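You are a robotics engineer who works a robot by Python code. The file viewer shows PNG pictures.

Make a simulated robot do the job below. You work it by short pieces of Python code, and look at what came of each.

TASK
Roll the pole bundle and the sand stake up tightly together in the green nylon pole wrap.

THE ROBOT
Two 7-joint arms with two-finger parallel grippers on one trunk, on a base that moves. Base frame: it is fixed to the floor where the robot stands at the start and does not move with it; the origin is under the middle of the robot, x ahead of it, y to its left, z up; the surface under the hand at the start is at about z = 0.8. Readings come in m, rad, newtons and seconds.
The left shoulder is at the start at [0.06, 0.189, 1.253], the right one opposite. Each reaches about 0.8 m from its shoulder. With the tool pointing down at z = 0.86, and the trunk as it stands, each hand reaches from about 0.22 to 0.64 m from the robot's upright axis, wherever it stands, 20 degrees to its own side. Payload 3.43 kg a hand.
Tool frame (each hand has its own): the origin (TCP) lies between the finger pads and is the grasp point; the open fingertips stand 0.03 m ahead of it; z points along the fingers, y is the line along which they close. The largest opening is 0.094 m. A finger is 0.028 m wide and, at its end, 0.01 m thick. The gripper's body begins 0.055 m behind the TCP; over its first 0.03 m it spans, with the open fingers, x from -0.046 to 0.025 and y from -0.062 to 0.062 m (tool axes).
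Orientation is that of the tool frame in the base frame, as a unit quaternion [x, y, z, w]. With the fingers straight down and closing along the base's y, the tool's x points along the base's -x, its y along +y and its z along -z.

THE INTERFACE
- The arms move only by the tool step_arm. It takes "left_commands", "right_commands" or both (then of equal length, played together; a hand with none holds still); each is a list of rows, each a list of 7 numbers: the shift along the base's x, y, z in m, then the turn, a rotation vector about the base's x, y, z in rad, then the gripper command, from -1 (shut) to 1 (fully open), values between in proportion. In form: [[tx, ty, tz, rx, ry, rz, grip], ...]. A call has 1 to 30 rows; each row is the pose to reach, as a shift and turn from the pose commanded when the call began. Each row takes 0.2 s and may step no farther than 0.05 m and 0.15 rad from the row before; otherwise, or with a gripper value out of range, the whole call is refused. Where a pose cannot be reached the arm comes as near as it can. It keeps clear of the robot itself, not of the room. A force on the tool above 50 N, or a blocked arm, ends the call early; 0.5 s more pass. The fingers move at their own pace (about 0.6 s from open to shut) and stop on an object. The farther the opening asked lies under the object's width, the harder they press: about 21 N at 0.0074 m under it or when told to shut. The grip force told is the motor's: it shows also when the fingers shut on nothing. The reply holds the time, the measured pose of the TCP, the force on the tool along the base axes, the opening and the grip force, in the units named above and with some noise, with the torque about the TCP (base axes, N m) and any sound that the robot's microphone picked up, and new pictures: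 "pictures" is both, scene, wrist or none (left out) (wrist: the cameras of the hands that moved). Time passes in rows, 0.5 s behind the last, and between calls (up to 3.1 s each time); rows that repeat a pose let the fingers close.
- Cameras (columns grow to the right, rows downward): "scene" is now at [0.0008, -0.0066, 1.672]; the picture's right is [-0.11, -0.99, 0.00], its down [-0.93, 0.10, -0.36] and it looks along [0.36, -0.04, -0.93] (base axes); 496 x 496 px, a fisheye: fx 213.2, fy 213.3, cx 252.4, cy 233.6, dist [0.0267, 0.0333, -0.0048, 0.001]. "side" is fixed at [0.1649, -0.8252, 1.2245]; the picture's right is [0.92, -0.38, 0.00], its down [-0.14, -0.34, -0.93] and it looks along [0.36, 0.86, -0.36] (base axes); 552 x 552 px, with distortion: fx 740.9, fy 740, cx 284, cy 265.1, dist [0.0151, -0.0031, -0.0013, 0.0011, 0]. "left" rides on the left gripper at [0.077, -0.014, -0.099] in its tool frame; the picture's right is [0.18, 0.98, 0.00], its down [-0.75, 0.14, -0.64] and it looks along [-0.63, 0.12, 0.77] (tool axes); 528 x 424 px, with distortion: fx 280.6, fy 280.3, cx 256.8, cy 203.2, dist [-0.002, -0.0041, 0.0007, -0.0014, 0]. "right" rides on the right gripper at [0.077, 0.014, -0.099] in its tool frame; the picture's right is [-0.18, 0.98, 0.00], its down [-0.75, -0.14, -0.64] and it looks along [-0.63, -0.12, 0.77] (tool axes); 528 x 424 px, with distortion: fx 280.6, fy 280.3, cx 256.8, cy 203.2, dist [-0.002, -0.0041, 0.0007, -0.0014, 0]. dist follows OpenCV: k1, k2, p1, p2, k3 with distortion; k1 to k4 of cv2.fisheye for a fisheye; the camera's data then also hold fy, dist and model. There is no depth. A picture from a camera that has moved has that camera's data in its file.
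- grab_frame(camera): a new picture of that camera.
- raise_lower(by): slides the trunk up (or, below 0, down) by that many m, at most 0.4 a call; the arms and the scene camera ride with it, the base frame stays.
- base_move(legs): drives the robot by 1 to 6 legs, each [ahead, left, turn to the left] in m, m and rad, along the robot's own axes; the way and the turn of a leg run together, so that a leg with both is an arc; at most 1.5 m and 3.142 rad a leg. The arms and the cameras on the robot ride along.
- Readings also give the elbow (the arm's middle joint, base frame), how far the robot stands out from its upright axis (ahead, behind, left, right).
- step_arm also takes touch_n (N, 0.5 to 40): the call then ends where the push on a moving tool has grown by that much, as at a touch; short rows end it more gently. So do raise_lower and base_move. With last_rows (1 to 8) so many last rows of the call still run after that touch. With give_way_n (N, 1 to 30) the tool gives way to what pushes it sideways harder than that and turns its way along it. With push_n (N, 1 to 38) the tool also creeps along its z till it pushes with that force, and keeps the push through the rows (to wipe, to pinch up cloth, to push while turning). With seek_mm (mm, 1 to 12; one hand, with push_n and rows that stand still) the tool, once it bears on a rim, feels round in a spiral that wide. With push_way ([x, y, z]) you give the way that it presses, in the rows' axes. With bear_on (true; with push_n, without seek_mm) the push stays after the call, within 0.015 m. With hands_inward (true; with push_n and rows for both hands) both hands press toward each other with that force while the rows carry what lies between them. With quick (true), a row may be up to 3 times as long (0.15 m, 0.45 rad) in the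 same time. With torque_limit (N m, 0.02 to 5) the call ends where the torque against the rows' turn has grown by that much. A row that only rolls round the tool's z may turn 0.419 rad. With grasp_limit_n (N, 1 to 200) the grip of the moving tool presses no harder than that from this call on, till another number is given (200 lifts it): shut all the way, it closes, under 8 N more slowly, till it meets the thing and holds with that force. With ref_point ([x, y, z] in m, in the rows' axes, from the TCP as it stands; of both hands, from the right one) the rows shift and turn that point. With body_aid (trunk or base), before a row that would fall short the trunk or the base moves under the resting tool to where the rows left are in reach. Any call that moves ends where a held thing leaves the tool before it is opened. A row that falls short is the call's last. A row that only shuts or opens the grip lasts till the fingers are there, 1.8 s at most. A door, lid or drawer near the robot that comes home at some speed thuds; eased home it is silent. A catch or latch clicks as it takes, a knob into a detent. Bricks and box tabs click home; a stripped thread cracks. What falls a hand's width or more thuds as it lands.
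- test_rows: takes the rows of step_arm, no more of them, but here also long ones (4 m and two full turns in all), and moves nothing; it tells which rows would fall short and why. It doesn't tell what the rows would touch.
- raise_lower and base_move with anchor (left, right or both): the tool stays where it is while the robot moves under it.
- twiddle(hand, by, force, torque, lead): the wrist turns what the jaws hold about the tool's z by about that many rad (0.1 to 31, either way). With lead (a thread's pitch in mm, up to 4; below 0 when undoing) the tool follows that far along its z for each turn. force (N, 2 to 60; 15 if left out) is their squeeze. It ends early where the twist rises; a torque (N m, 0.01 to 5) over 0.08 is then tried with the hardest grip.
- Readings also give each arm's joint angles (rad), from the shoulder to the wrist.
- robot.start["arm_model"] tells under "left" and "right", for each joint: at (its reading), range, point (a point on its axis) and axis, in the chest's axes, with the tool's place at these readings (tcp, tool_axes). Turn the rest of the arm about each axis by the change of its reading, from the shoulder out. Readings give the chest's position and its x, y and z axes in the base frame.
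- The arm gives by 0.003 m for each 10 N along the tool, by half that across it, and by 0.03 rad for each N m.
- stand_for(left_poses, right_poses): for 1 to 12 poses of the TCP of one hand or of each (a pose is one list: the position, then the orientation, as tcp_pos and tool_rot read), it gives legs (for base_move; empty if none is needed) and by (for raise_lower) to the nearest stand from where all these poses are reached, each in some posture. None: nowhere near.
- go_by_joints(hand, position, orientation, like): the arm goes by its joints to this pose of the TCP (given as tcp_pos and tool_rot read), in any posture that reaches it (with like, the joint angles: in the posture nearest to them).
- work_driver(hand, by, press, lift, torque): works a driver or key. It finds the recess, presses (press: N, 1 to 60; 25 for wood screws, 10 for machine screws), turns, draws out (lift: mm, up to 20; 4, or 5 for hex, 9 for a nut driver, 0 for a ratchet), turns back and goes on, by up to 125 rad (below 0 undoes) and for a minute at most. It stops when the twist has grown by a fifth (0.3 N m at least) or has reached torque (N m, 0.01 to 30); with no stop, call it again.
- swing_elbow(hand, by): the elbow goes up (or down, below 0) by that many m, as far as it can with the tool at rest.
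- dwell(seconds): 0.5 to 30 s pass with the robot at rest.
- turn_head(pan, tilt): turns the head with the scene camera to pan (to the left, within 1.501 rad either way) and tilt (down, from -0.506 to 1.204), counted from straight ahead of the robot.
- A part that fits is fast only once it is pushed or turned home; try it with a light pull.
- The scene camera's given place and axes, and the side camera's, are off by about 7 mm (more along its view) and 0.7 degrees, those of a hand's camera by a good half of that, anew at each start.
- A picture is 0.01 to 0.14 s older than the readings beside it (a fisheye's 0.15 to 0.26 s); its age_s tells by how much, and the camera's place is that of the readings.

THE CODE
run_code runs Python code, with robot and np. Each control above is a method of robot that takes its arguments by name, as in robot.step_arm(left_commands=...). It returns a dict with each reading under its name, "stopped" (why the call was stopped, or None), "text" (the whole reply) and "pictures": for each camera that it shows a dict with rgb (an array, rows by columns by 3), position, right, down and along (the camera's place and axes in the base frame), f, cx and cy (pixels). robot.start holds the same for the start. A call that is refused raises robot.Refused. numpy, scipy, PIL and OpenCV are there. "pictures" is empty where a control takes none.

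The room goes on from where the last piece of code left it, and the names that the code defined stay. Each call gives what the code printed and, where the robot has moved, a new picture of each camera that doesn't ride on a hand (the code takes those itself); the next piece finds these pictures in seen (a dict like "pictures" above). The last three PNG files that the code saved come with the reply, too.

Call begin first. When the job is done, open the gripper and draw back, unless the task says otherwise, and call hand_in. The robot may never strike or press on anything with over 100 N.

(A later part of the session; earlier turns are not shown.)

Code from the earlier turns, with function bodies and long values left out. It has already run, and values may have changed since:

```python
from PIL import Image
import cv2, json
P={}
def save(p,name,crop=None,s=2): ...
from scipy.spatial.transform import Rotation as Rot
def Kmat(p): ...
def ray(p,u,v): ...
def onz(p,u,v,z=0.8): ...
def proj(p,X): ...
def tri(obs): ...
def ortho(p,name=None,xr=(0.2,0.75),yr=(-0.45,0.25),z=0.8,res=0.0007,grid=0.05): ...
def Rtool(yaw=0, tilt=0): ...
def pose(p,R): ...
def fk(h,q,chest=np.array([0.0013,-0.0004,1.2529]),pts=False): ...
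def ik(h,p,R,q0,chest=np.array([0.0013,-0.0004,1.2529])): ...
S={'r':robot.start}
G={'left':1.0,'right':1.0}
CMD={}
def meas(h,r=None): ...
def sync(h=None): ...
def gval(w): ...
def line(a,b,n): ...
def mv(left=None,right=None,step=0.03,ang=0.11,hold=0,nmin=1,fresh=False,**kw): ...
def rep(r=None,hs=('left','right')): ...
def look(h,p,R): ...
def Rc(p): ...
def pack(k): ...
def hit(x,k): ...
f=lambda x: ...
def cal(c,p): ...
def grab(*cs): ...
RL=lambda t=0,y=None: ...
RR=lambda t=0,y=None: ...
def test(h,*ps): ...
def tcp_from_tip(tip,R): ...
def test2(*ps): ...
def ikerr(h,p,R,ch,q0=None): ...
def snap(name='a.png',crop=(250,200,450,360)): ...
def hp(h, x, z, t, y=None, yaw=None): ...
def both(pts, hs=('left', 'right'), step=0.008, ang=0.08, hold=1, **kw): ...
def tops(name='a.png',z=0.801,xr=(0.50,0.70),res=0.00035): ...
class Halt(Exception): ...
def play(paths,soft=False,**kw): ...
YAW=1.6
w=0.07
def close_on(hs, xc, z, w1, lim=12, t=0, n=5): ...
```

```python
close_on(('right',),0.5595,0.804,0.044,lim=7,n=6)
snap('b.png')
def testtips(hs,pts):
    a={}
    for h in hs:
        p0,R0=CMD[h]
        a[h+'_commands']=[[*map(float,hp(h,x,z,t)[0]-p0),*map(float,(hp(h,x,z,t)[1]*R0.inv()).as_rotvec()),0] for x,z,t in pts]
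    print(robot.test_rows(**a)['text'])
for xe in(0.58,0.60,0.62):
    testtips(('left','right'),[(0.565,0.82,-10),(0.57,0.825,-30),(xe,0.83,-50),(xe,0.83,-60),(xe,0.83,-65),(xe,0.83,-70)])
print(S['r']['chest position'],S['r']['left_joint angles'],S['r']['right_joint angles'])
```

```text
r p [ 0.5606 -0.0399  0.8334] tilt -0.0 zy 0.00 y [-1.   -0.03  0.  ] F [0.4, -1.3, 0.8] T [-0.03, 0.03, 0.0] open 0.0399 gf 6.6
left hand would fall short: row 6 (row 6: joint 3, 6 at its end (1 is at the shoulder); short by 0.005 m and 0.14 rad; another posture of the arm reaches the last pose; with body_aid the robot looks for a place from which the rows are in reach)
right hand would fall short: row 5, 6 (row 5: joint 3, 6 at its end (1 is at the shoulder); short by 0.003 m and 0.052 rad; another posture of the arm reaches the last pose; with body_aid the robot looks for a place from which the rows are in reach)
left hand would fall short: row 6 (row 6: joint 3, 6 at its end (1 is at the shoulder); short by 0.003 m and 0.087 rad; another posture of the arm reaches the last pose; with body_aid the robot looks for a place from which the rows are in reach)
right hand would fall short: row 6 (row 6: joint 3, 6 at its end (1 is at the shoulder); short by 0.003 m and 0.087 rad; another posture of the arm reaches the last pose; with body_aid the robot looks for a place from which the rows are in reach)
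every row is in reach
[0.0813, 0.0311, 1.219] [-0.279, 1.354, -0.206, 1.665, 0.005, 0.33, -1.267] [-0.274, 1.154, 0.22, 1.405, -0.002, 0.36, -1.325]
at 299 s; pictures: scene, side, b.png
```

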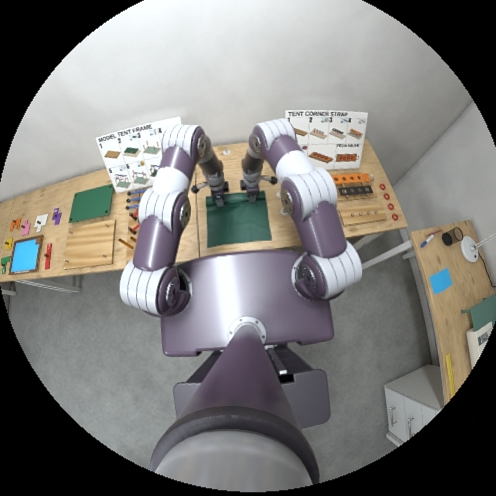

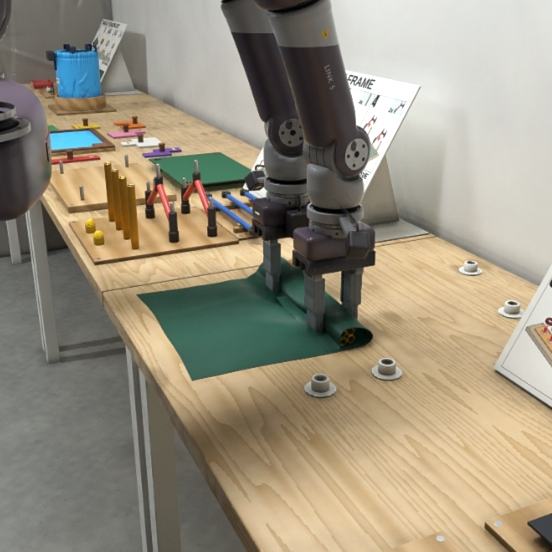

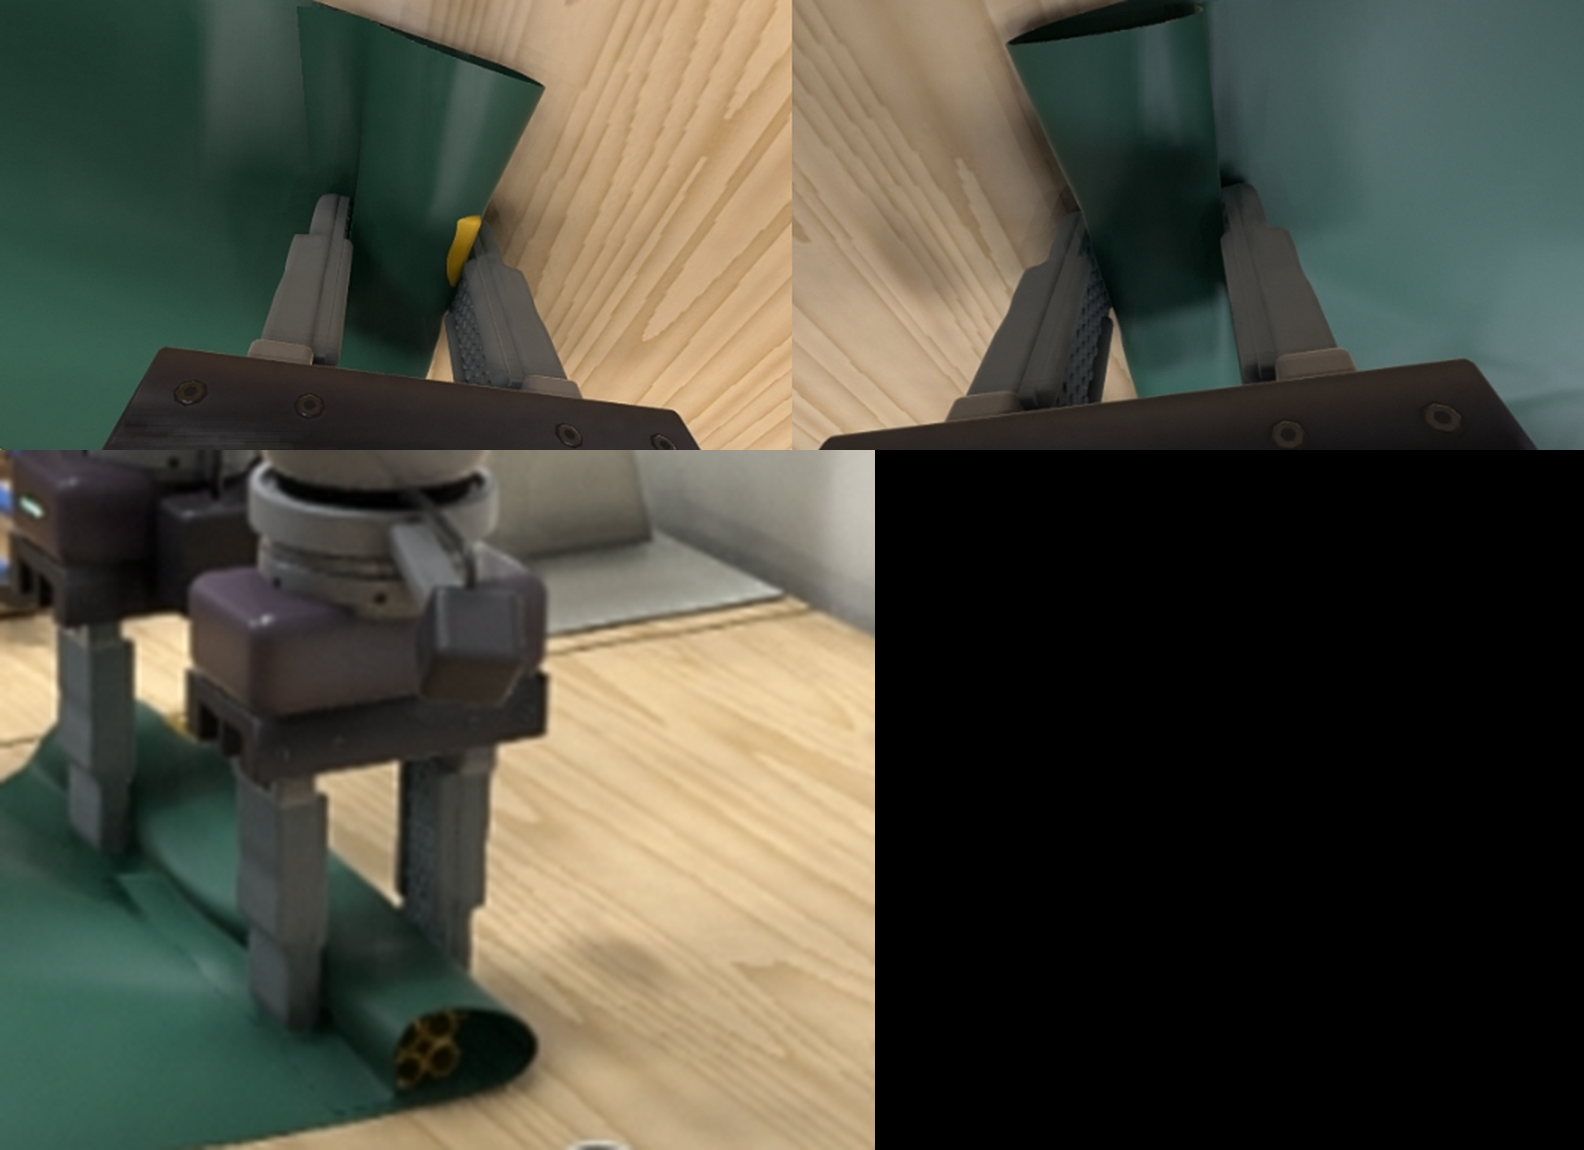

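```python
C=np.array([0.559,0.031,0.8135])
def axis(): return np.array([-np.sin(np.radians(YAW)),np.cos(np.radians(YAW)),0])
def fwd(): return np.array([np.cos(np.radians(YAW)),np.sin(np.radians(YAW)),0])
def turn(hs,keys,step=0.005,ang=4.0,hold=1,**kw):
    # keys: cumulative (deg, dx, dz) of the core about its centre C; negative deg rolls toward the robot
    global C
    paths={h:[] for h in hs}; prev=np.zeros(3); C0=C.copy()
    for k in keys:
        k=np.array(k,float); n=int(max(1,np.ceil(abs(k[0]-prev[0])/ang),np.ceil(np.hypot(*(k-prev)[1:])/step)))
        for i in range(1,n+1):
            d,dx,dz=prev+(k-prev)*i/n; Q=Rot.from_rotvec(axis()*np.radians(d)); sh=fwd()*dx+[0,0,dz]
            for h in hs: paths[h].append((C0+sh+Q.apply(CMD[h][0]-C0),Q*CMD[h][1],G[h]))
        prev=k
    for h in hs: paths[h]+=[paths[h][-1]]*hold
    C=C0+sh
    return play(paths,**kw)
turn(('left','right'),[(0,0.002,0.006),(0,0.008,0.018)],step=0.003)
snap('a.png')
turn(('left','right'),[(-30,0.004,0.004)])
snap('b.png')
```

```text
l p [0.5649 0.0994 0.8535] tilt 0.2 zy -0.00 y [ 1.    0.03 -0.  ] F [-0.9, 1.1, -0.4] T [-0.02, 0.07, -0.15] open 0.0389 gf 7.7
r p [ 0.5681 -0.0401  0.8513] tilt -0.0 zy 0.00 y [-1.   -0.03  0.  ] F [1.2, 0.1, -0.6] T [0.04, -0.08, 0.0] open 0.0399 gf 5.9
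l p [0.5579 0.1003 0.8557] tilt -29.7 zy 0.02 y [0.87 0.02 0.5 ] F [-0.2, 1.8, -1.9] T [0.09, 0.04, -0.07] open 0.0389 gf 7.6
r p [ 0.5635 -0.0404  0.8529] tilt -30.1 zy 0.01 y [-0.86 -0.02 -0.5 ] F [0.8, -2.6, -0.2] T [-0.03, -0.07, -0.04] open 0.0398 gf 5.9
at 303 s; pictures: scene, side, a.png, b.png
```

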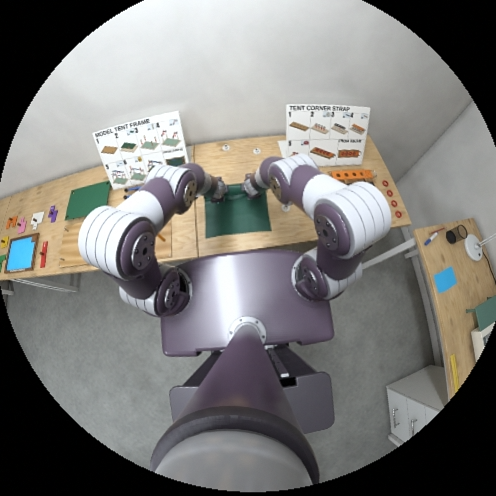

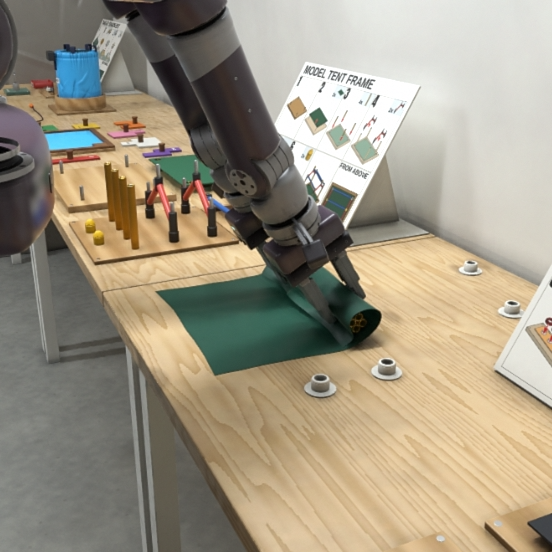

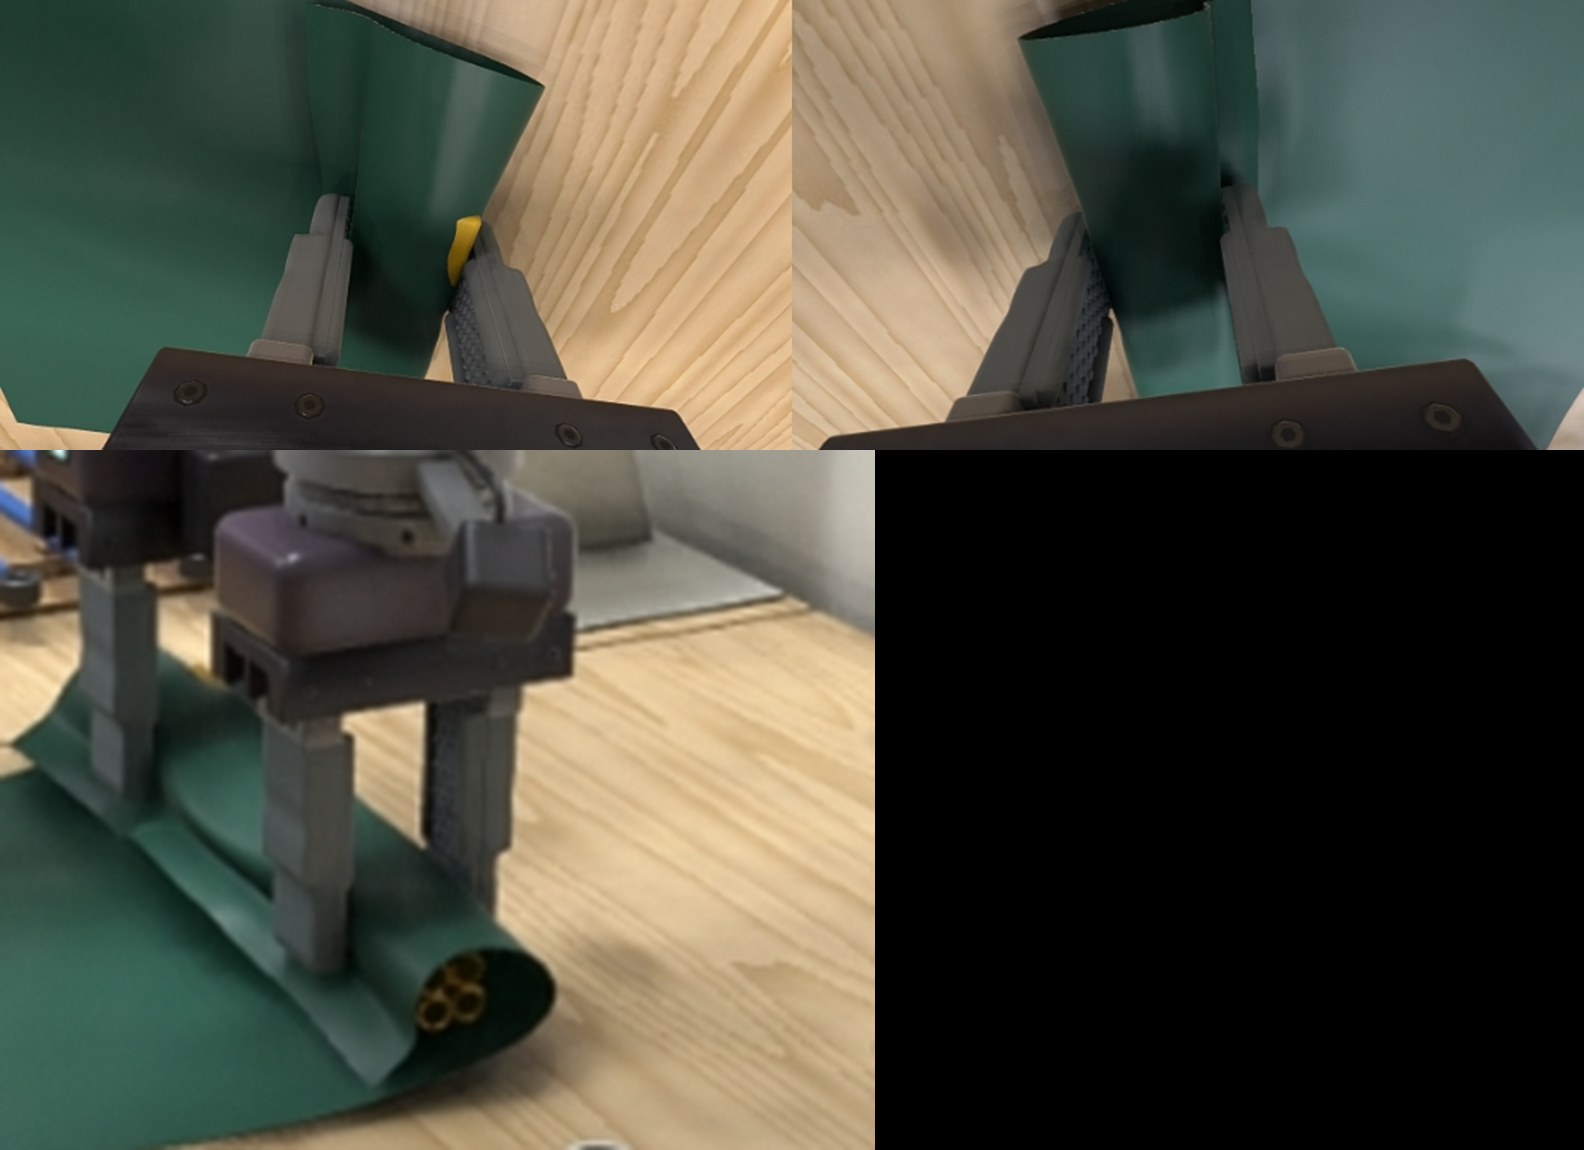

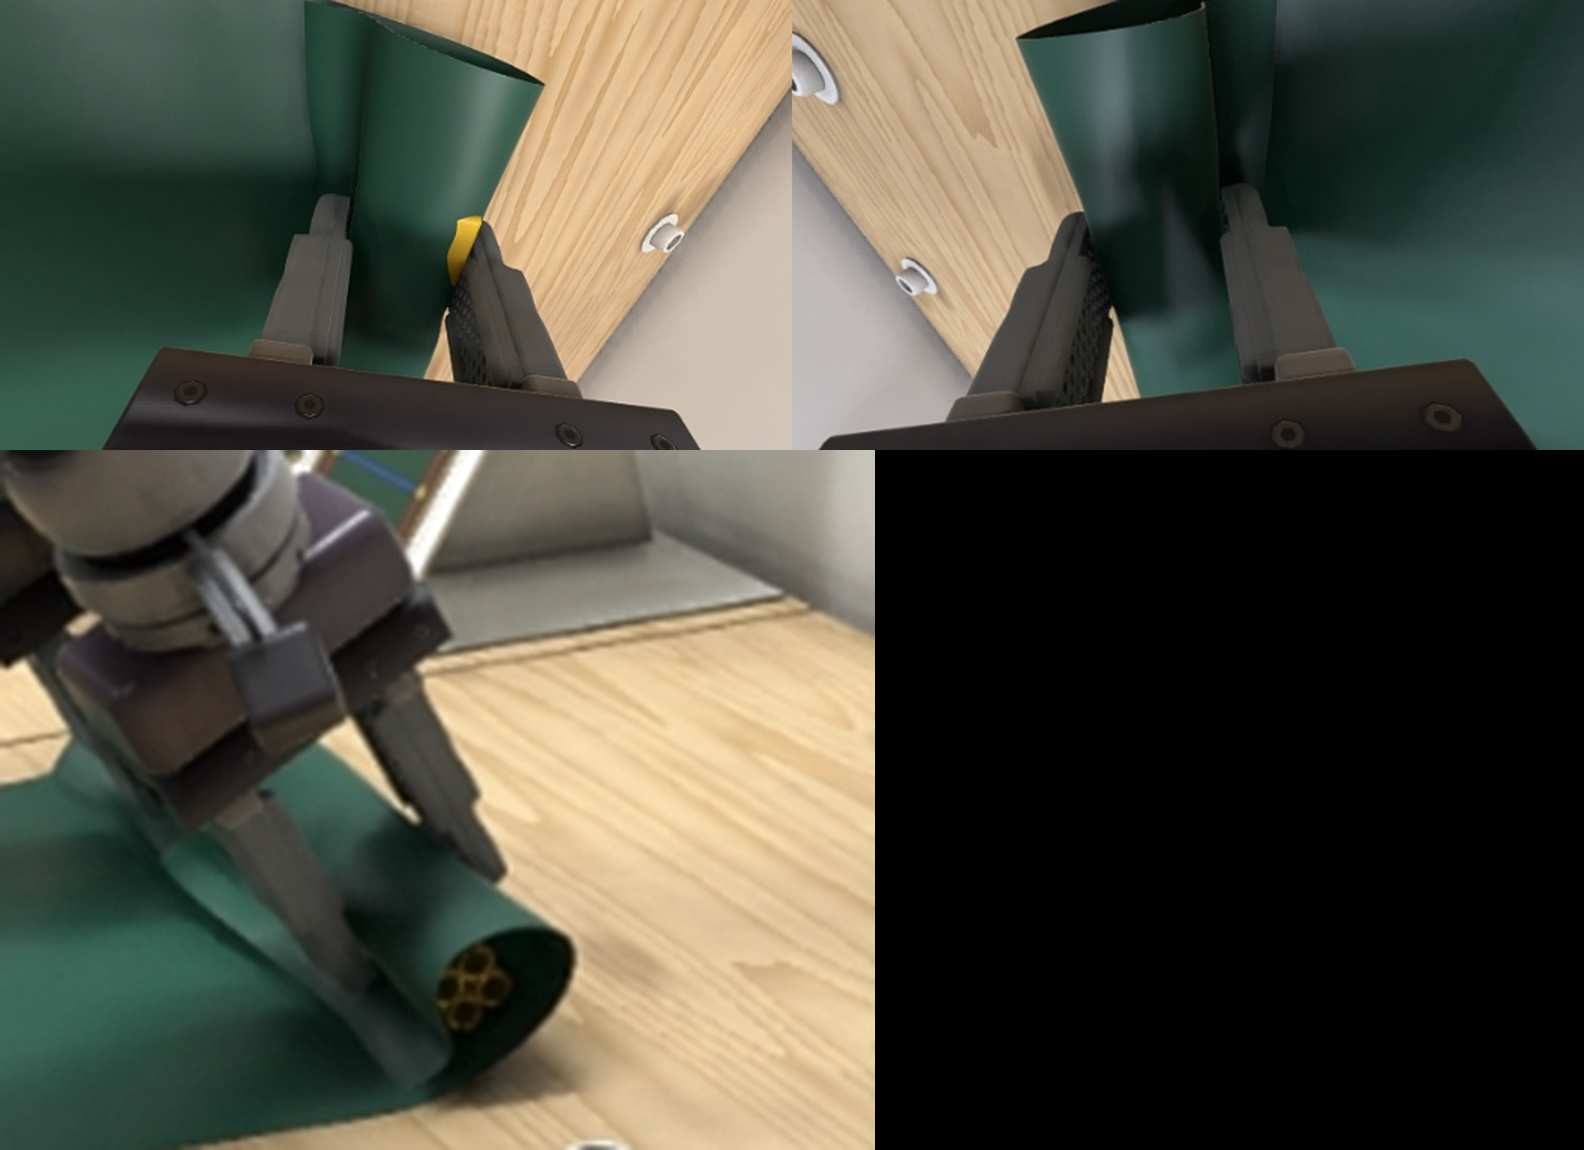

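```python
turn(('left','right'),[(0,0.008,0.012),(-35,0.040,0.015)])
print(C)
snap('a.png',crop=(280,220,450,360))
```

```text
!! ended early/off 0.0166
l p [0.5729 0.1005 0.8649] tilt -41.9 zy 0.03 y [0.74 0.02 0.67] F [-0.1, -0.1, 0.3] T [-0.02, -0.01, -0.02] open 0.0232 gf 0.0
r p [ 0.5793 -0.0406  0.8641] tilt -42.9 zy 0.02 y [-0.73 -0.02 -0.68] F [0.0, 0.1, 0.3] T [-0.04, 0.02, -0.01] open 0.0278 gf 0.1
  t 305.4 ['stopped in row 8 (right hand): the held thing left the tool; the commanded pose is now the measured one']
Traceback (most recent call last):
  File "code43", line 2, in <module>
    turn(('left','right'),[(0,0.008,0.012),(-35,0.040,0.015)])
    ~~~~^^^^^^^^^^^^^^^^^^^^^^^^^^^^^^^^^^^^^^^^^^^^^^^^^^^^^^
  File "code42", line 17, in turn
    return play(paths,**kw)
  File "code29", line 6, in play
    if not S['ok'] and not soft and not ('touch_n' in kw and r.get('stopped')): raise Halt('ended early')
                                                                                ^^^^^^^^^^^^^^^^^^^^^^^^^
Halt: ended early
at 306 s; pictures: scene, side
```

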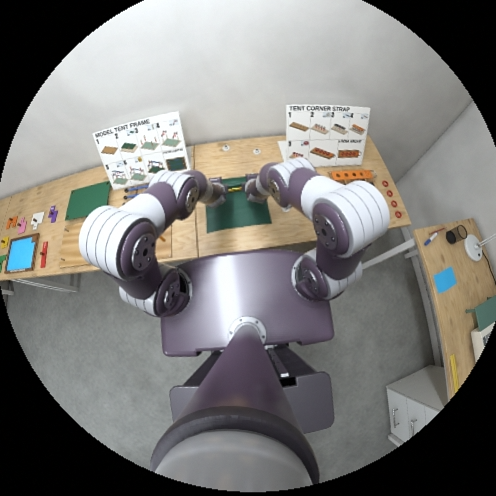

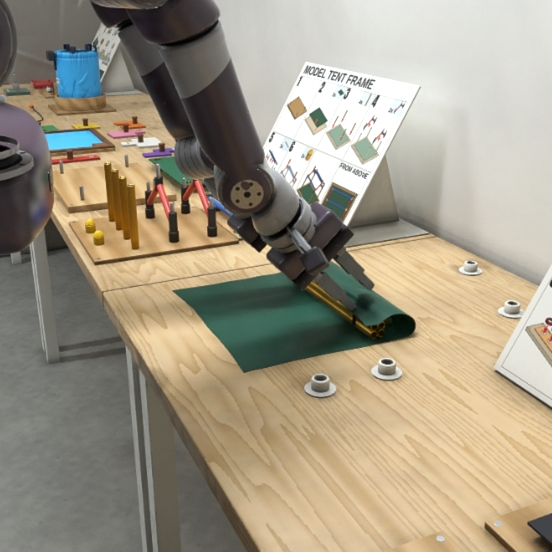

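```python
print(S['r']['text'])
snap('a.png',crop=(280,220,450,360))
```

```text
time: 305.4
left_tcp_pos: [0.5729, 0.1005, 0.8649]
left_tool_rot: [0.65, 0.67, 0.259, 0.247]
left_ft_force: [-0.1, -0.1, 0.3]
left_wrist_torque: [-0.02, -0.01, -0.02]
left_opening: 0.0232
left_finger_force: 0.0
left_joint angles: [-0.396, 0.293, 1.637, 0.803, -2.328, 0.396, 1.119]
left_elbow: [0.3048, 0.1506, 1.2502]
right_tcp_pos: [0.5793, -0.0406, 0.8641]
right_tool_rot: [0.666, -0.65, 0.254, -0.263]
right_ft_force: [0.0, 0.1, 0.3]
right_wrist_torque: [-0.04, 0.02, -0.01]
right_opening: 0.0278
right_finger_force: 0.1
right_joint angles: [-0.363, 0.309, 1.634, 0.799, -2.515, 0.391, 1.234]
right_elbow: [0.3095, -0.0906, 1.2467]
left joints allow a turn about the tool's z of: [4.538, -1.92]
right joints allow a turn about the tool's z of: [1.745, -4.538]
trunk travel left (down, up): [-0.76, 0.23]
robot x, y, heading: [0.0766, 0.0303, -0.0]
stands out: [0.539, 0.246, 0.275, 0.273]
chest position: [0.0797, 0.0308, 1.1889]
chest axes: [[1.0, 0.0001, -0.0017], [-0.0001, 1.0, 0.0], [0.0017, 0.0, 1.0]]
head pan, tilt: [-0.113, 1.201]
stopped in row 8 (right hand): the held thing left the tool; the commanded pose is now the measured one
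at 307 s; pictures: a.png
```

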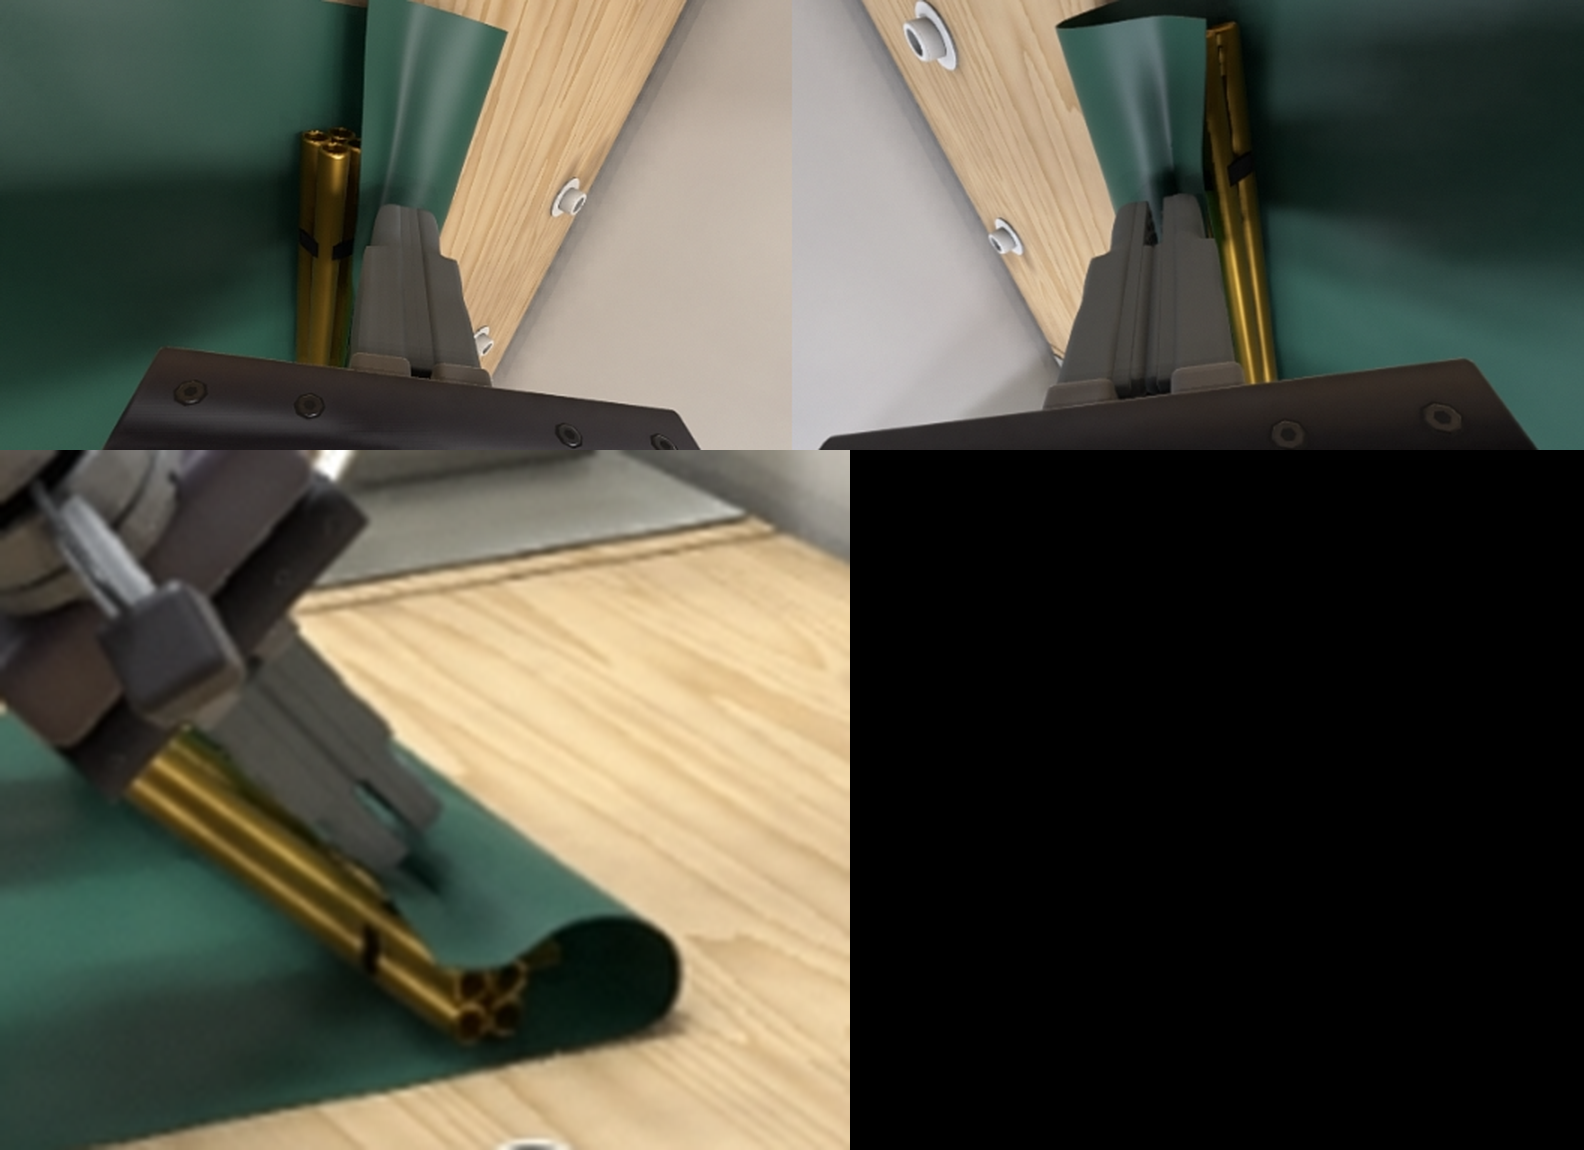

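```python
G['left']=gval(0.0);G['right']=gval(0.003);sync()
mv(left=(CMD['left'][0]+[0,0,0.004],None,gval(0.03)),right=(CMD['right'][0]+[0,0,0.004],None,gval(0.03)),nmin=3,hold=2,grasp_limit_n=15)
mv(left=(CMD['left'][0]+[-0.02,0,0.04],None,None),right=(CMD['right'][0]+[-0.02,0,0.04],None,None),step=0.01)
for t in(-36,-30,-24,-18,-12,-6,0):
    both([(0.595,0.885,t,None)],ang=0.015,hold=0,verbose=False)
    r=S['r'];print(t,r['left_joint angles'],r['right_joint angles'],r['chest position'][2],[np.round((meas(h)[0]-CMD[h][0])*1000,1) for h in CMD],[np.round(np.degrees((meas(h)[1]*CMD[h][1].inv()).as_rotvec()),1) for h in CMD])
mv(left=([0.58,0.15,0.95],RL(0),1),right=([0.585,-0.10,0.95],RR(0),1),hold=2)
snap('b.png',crop=(280,220,450,360));tops(z=0.812,xr=(0.52,0.70))
```

```text
l p [0.5742 0.1    0.8685] tilt -42.2 zy 0.02 y [0.74 0.02 0.67] F [1.1, -0.2, 0.5] T [-0.01, 0.02, -0.03] open 0.03 gf 0.2
r p [ 0.5781 -0.0405  0.8659] tilt -42.4 zy 0.02 y [-0.74 -0.02 -0.67] F [-0.2, -0.1, 0.2] T [0.0, -0.04, -0.01] open 0.0304 gf 0.0
l p [0.5551 0.1012 0.909 ] tilt -42.0 zy 0.02 y [0.74 0.02 0.67] F [0.6, 0.9, -0.3] T [0.0, 0.03, -0.01] open 0.03 gf 0.0
r p [ 0.5582 -0.0404  0.9078] tilt -42.4 zy 0.02 y [-0.74 -0.02 -0.67] F [0.3, -0.3, -0.1] T [0.0, 0.0, 0.01] open 0.0304 gf 0.1
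-36 [-0.372, 0.311, 1.431, 0.993, -2.264, 0.3, 1.047] [-0.347, 0.33, 1.388, 1.03, -2.386, 0.276, 1.098] 1.2196 [array([ 3. ,  0.5, -0.1]), array([-0.9,  1.1, -1.1])] [array([-0.4, -0.4,  0.1]), array([-0.1,  0.4, -0. ])]
-30 [-0.349, 0.417, 1.183, 1.148, -2.105, 0.213, 0.873] [-0.33, 0.433, 1.154, 1.171, -2.232, 0.188, 0.93] 1.2196 [array([ 1.7,  0.4, -1.3]), array([-0.4,  0.5, -0.6])] [array([-0.2, -0.3, -0.1]), array([-0.2,  0.2,  0.2])]
-24 [-0.328, 0.593, 0.815, 1.381, -1.916, 0.148, 0.675] [-0.311, 0.627, 0.754, 1.417, -2.035, 0.127, 0.724] 1.2196 [array([0.6, 0.1, 0.4]), array([-0.3,  2.2, -0.6])] [array([-0.2, -0.2, -0.1]), array([-0.1,  0.4,  0.2])]
-18 [-0.307, 0.92, 0.178, 1.738, -1.593, 0.101, 0.344] [-0.297, 1.049, -0.063, 1.855, -1.555, 0.084, 0.236] 1.219 [array([1.4, 0.4, 1. ]), array([ 0.4,  0.5, -0.6])] [array([-0.2, -0.4,  0. ]), array([-0.3,  0.4,  0.1])]
-12 [-0.291, 1.133, -0.216, 1.855, -0.398, 0.176, -0.864] [-0.283, 1.145, -0.225, 1.845, -0.319, 0.185, -1.007] 1.219 [array([1.4, 1. , 0.2]), array([-1.9,  0.2, -1.6])] [array([-0.1, -0.4,  0. ]), array([-0.3,  0.1,  0.1])]
-6 [-0.272, 1.169, -0.237, 1.758, -0.084, 0.342, -1.19] [-0.267, 1.182, -0.246, 1.744, -0.072, 0.361, -1.265] 1.219 [array([0.5, 0.6, 0.2]), array([-0.4,  1.4, -1.5])] [array([-0.3, -0.4,  0.2]), array([-0. ,  0.2,  0. ])]
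0 [-0.255, 1.218, -0.257, 1.644, 0.01, 0.525, -1.295] [-0.255, 1.236, -0.267, 1.625, -0.005, 0.553, -1.339] 1.219 [array([0.2, 0.2, 0.2]), array([-1.9,  0.4, -1.5])] [array([-0.3, -0.3,  0. ]), array([-0.2,  0.2, -0.1])]
l p [0.5816 0.1505 0.95  ] tilt -0.7 zy -0.00 y [1.   0.03 0.01] F [-0.6, 0.0, -0.1] T [0.04, 0.01, -0.01] open 0.0941 gf 0.0
r p [ 0.5842 -0.1003  0.9498] tilt 0.4 zy -0.00 y [-1.   -0.03  0.01] F [0.0, 0.0, -0.6] T [0.0, 0.01, 0.02] open 0.0936 gf 0.0
at 325 s; pictures: scene, side, b.png, a.png
```

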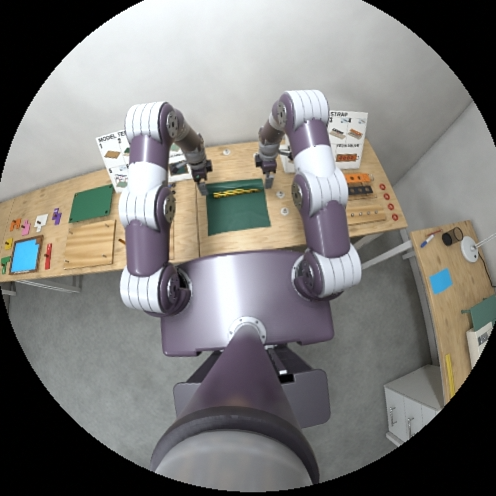

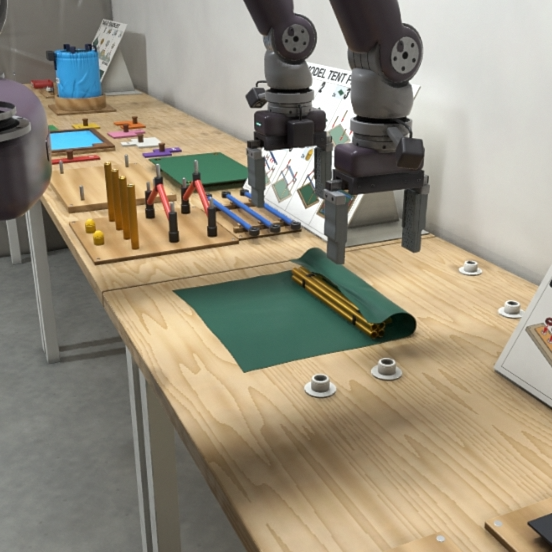

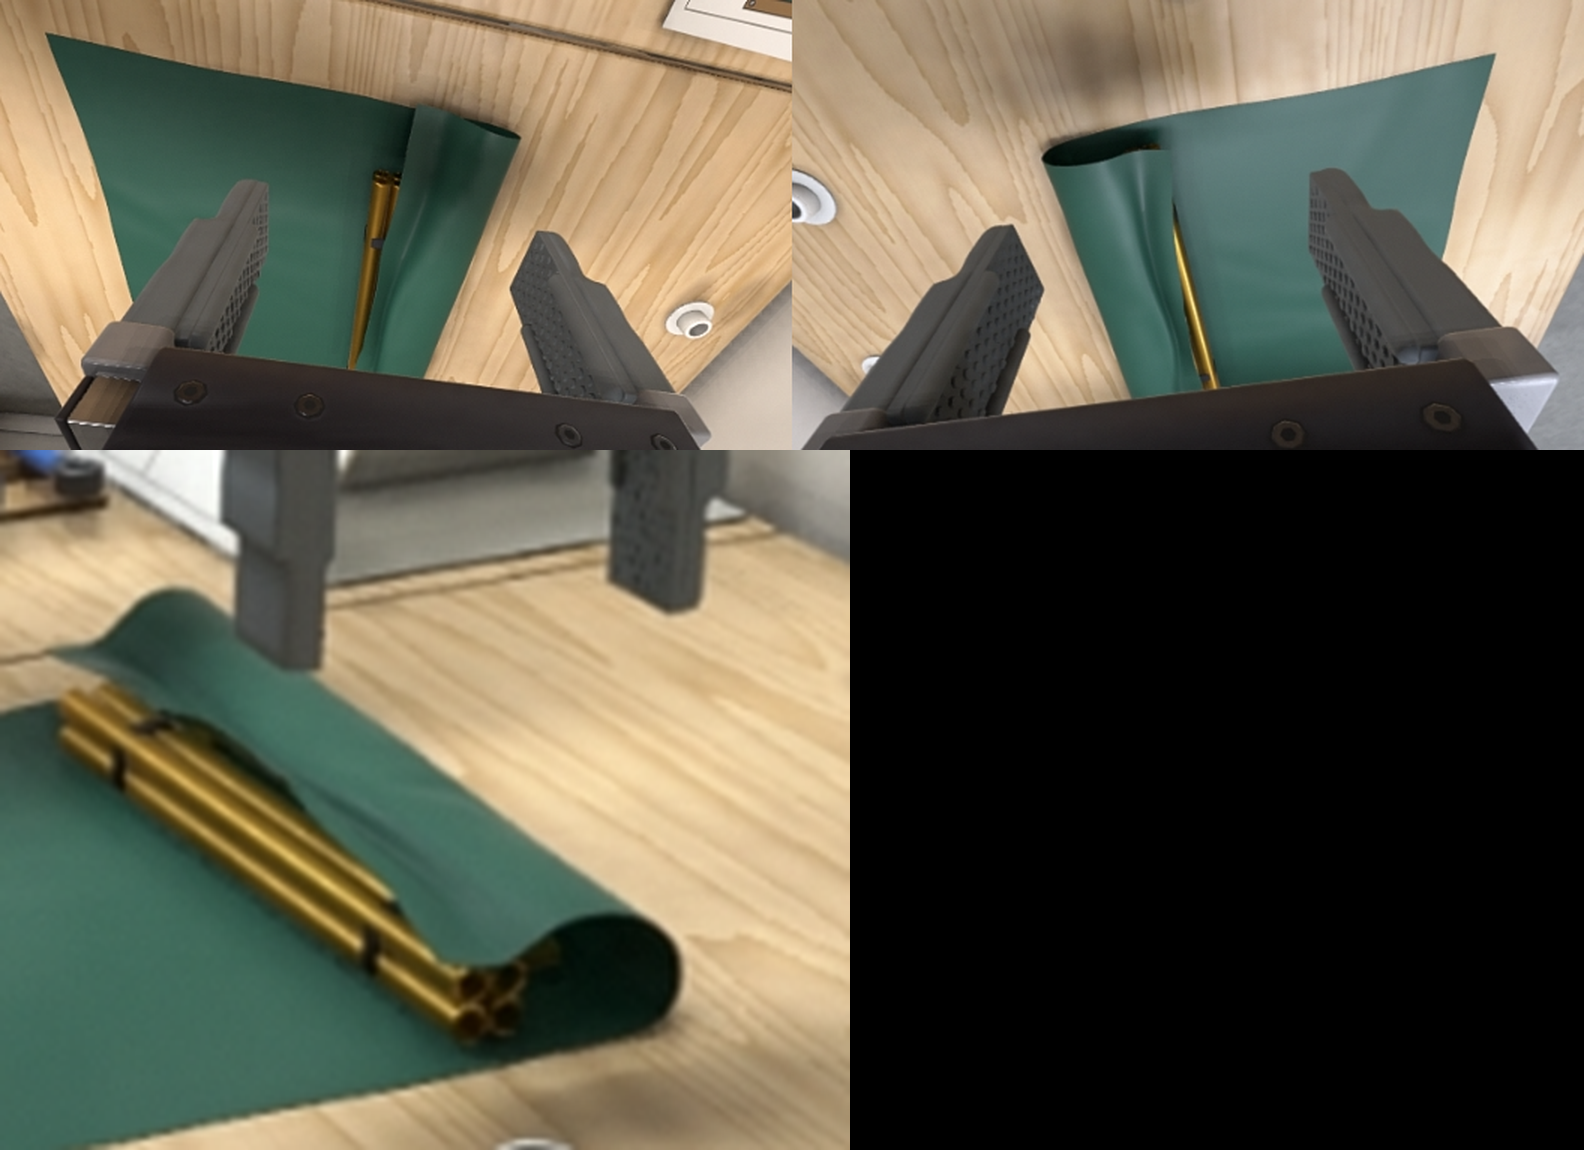

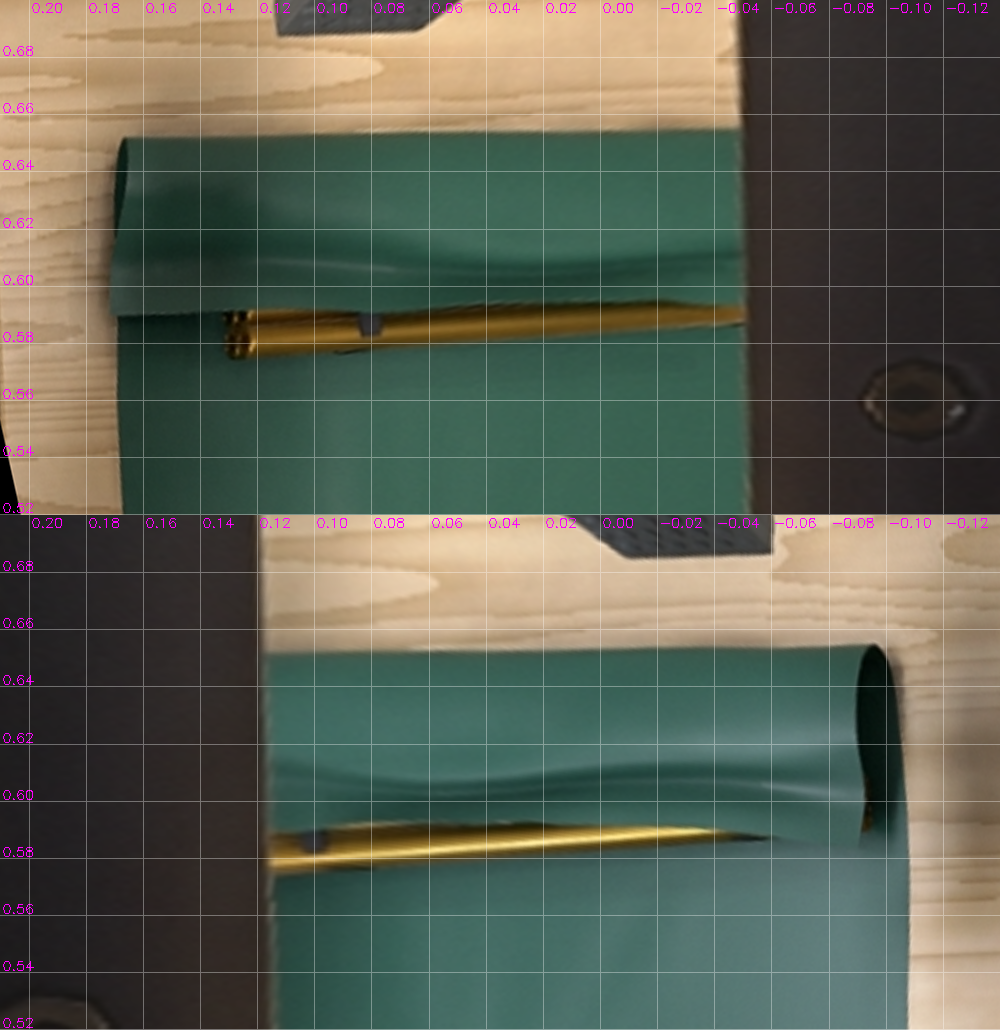

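```python
def lean(h,deg,t=0): return Rot.from_rotvec([np.radians(deg if h=='right' else -deg),0,0])*(RL if h=='left' else RR)(t)
def endlook(x,hs=('left','right'),z=0.885,name='a.png',deg=35):
    T={h:([x,0.205 if h=='left' else -0.14,z],lean(h,deg),1) for h in hs}
    mv(**{h:([x,T[h][0][1],max(CMD[h][0][2],0.93)],T[h][1],1) for h in hs},ang=0.06,step=0.02,verbose=False)
    mv(**T,hold=2,step=0.015,verbose=False)
    grab(*hs)
    Image.fromarray(np.hstack([P[h]['rgb'][20:260,130:400] for h in hs])).resize((810*len(hs),720),Image.LANCZOS).save(name)
endlook(0.605)
```

```text
at 330 s; pictures: scene, side, a.png
```

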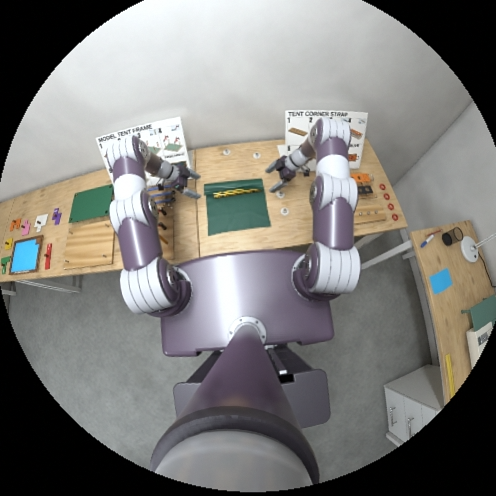

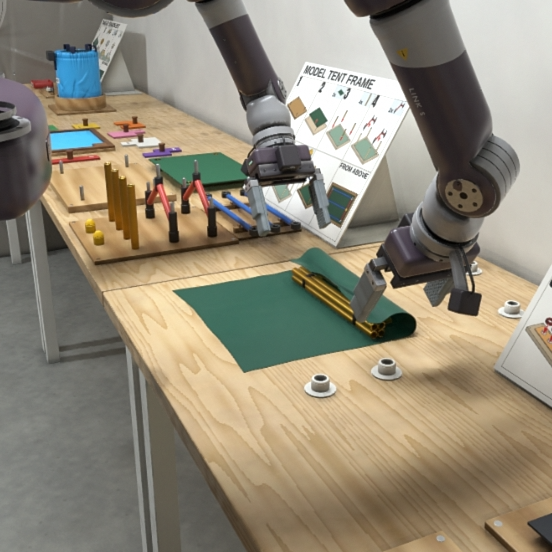

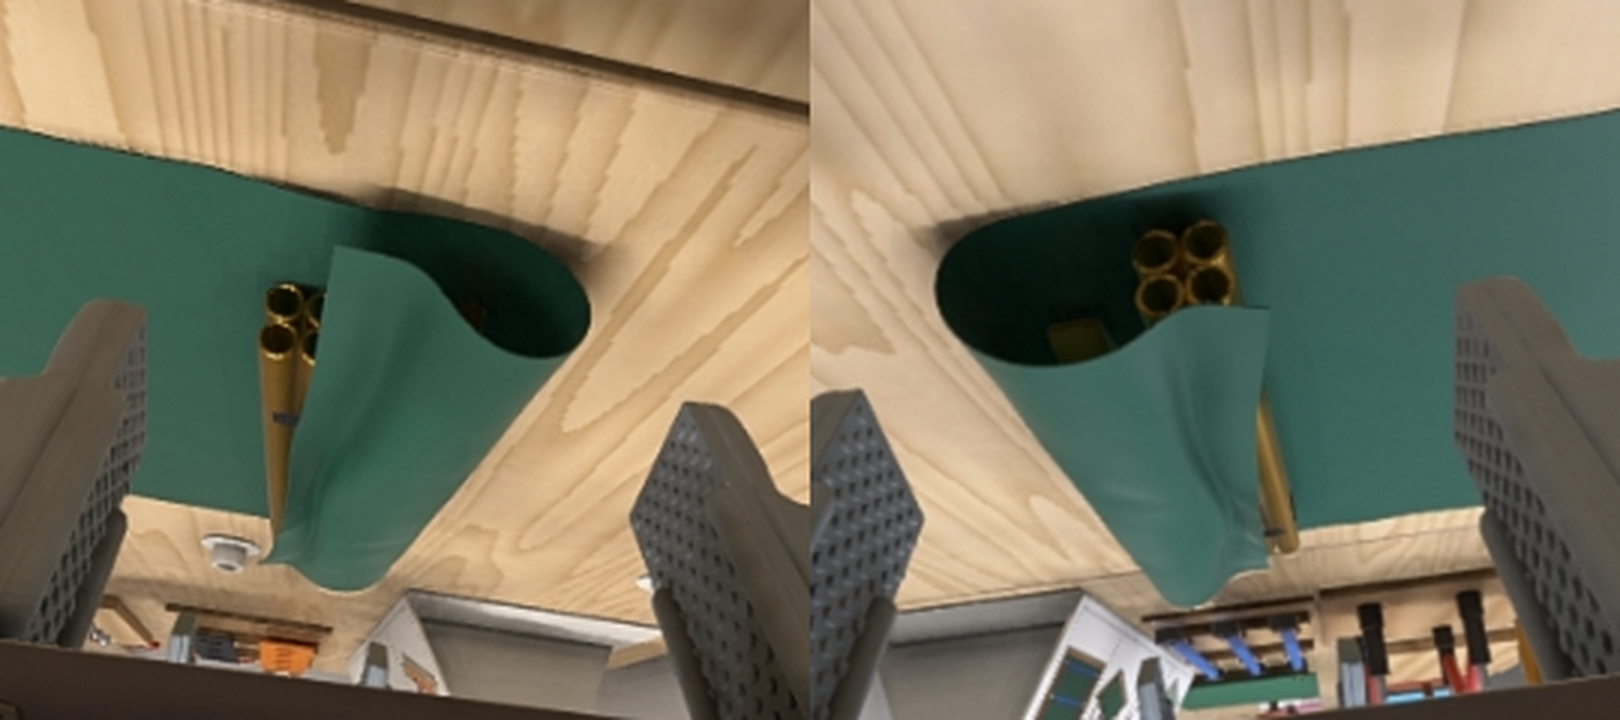

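```python
def sect(p,y,xr=(0.56,0.68),zr=(0.785,0.86),res=0.00015,gam=0.55):
    xs=np.arange(xr[0],xr[1],res); zs=np.arange(zr[1],zr[0],-res)
    ZZ,XX=np.meshgrid(zs,xs,indexing='ij')
    uv=proj(p,np.stack([XX.ravel(),np.full(XX.size,y),ZZ.ravel()],1)).reshape(len(zs),len(xs),2).astype(np.float32)
    im=cv2.remap(np.ascontiguousarray(p['rgb']),uv[...,0],uv[...,1],cv2.INTER_CUBIC)
    im=(255*(im/255.)**gam).astype(np.uint8); ov=im.copy()
    for x in np.arange(np.ceil(xr[0]*100)/100,xr[1],0.01):
        c=int(round((x-xr[0])/res)); cv2.line(ov,(c,0),(c,im.shape[0]),(255,255,255),1)
        for q in(im,ov): cv2.putText(q,'%.2f'%x,(c+2,12),0,0.45,(255,0,255),1)
    for z in np.arange(0.79,zr[1],0.01):
        r=int(round((zr[1]-z)/res)); cv2.line(ov,(0,r),(im.shape[1],r),(255,255,255),1)
        for q in(im,ov): cv2.putText(q,'%.2f'%z,(2,r-2),0,0.45,(255,0,255),1)
    return cv2.addWeighted(im,0.75,ov,0.25,0)
Image.fromarray(np.vstack([np.hstack([sect(P['left'],0.13),sect(P['right'],-0.092)]),np.hstack([sect(P['left'],0.168),sect(P['right'],-0.104)])])).save('a.png')
print(tri([(P['right'],130+(1075-810)/3,20+322/3),(P['side'],280+545/5,220+(950-450)/5)]))
```

```text
[ 0.6291 -0.0733  0.8118]
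at 330 s; pictures: a.png
```

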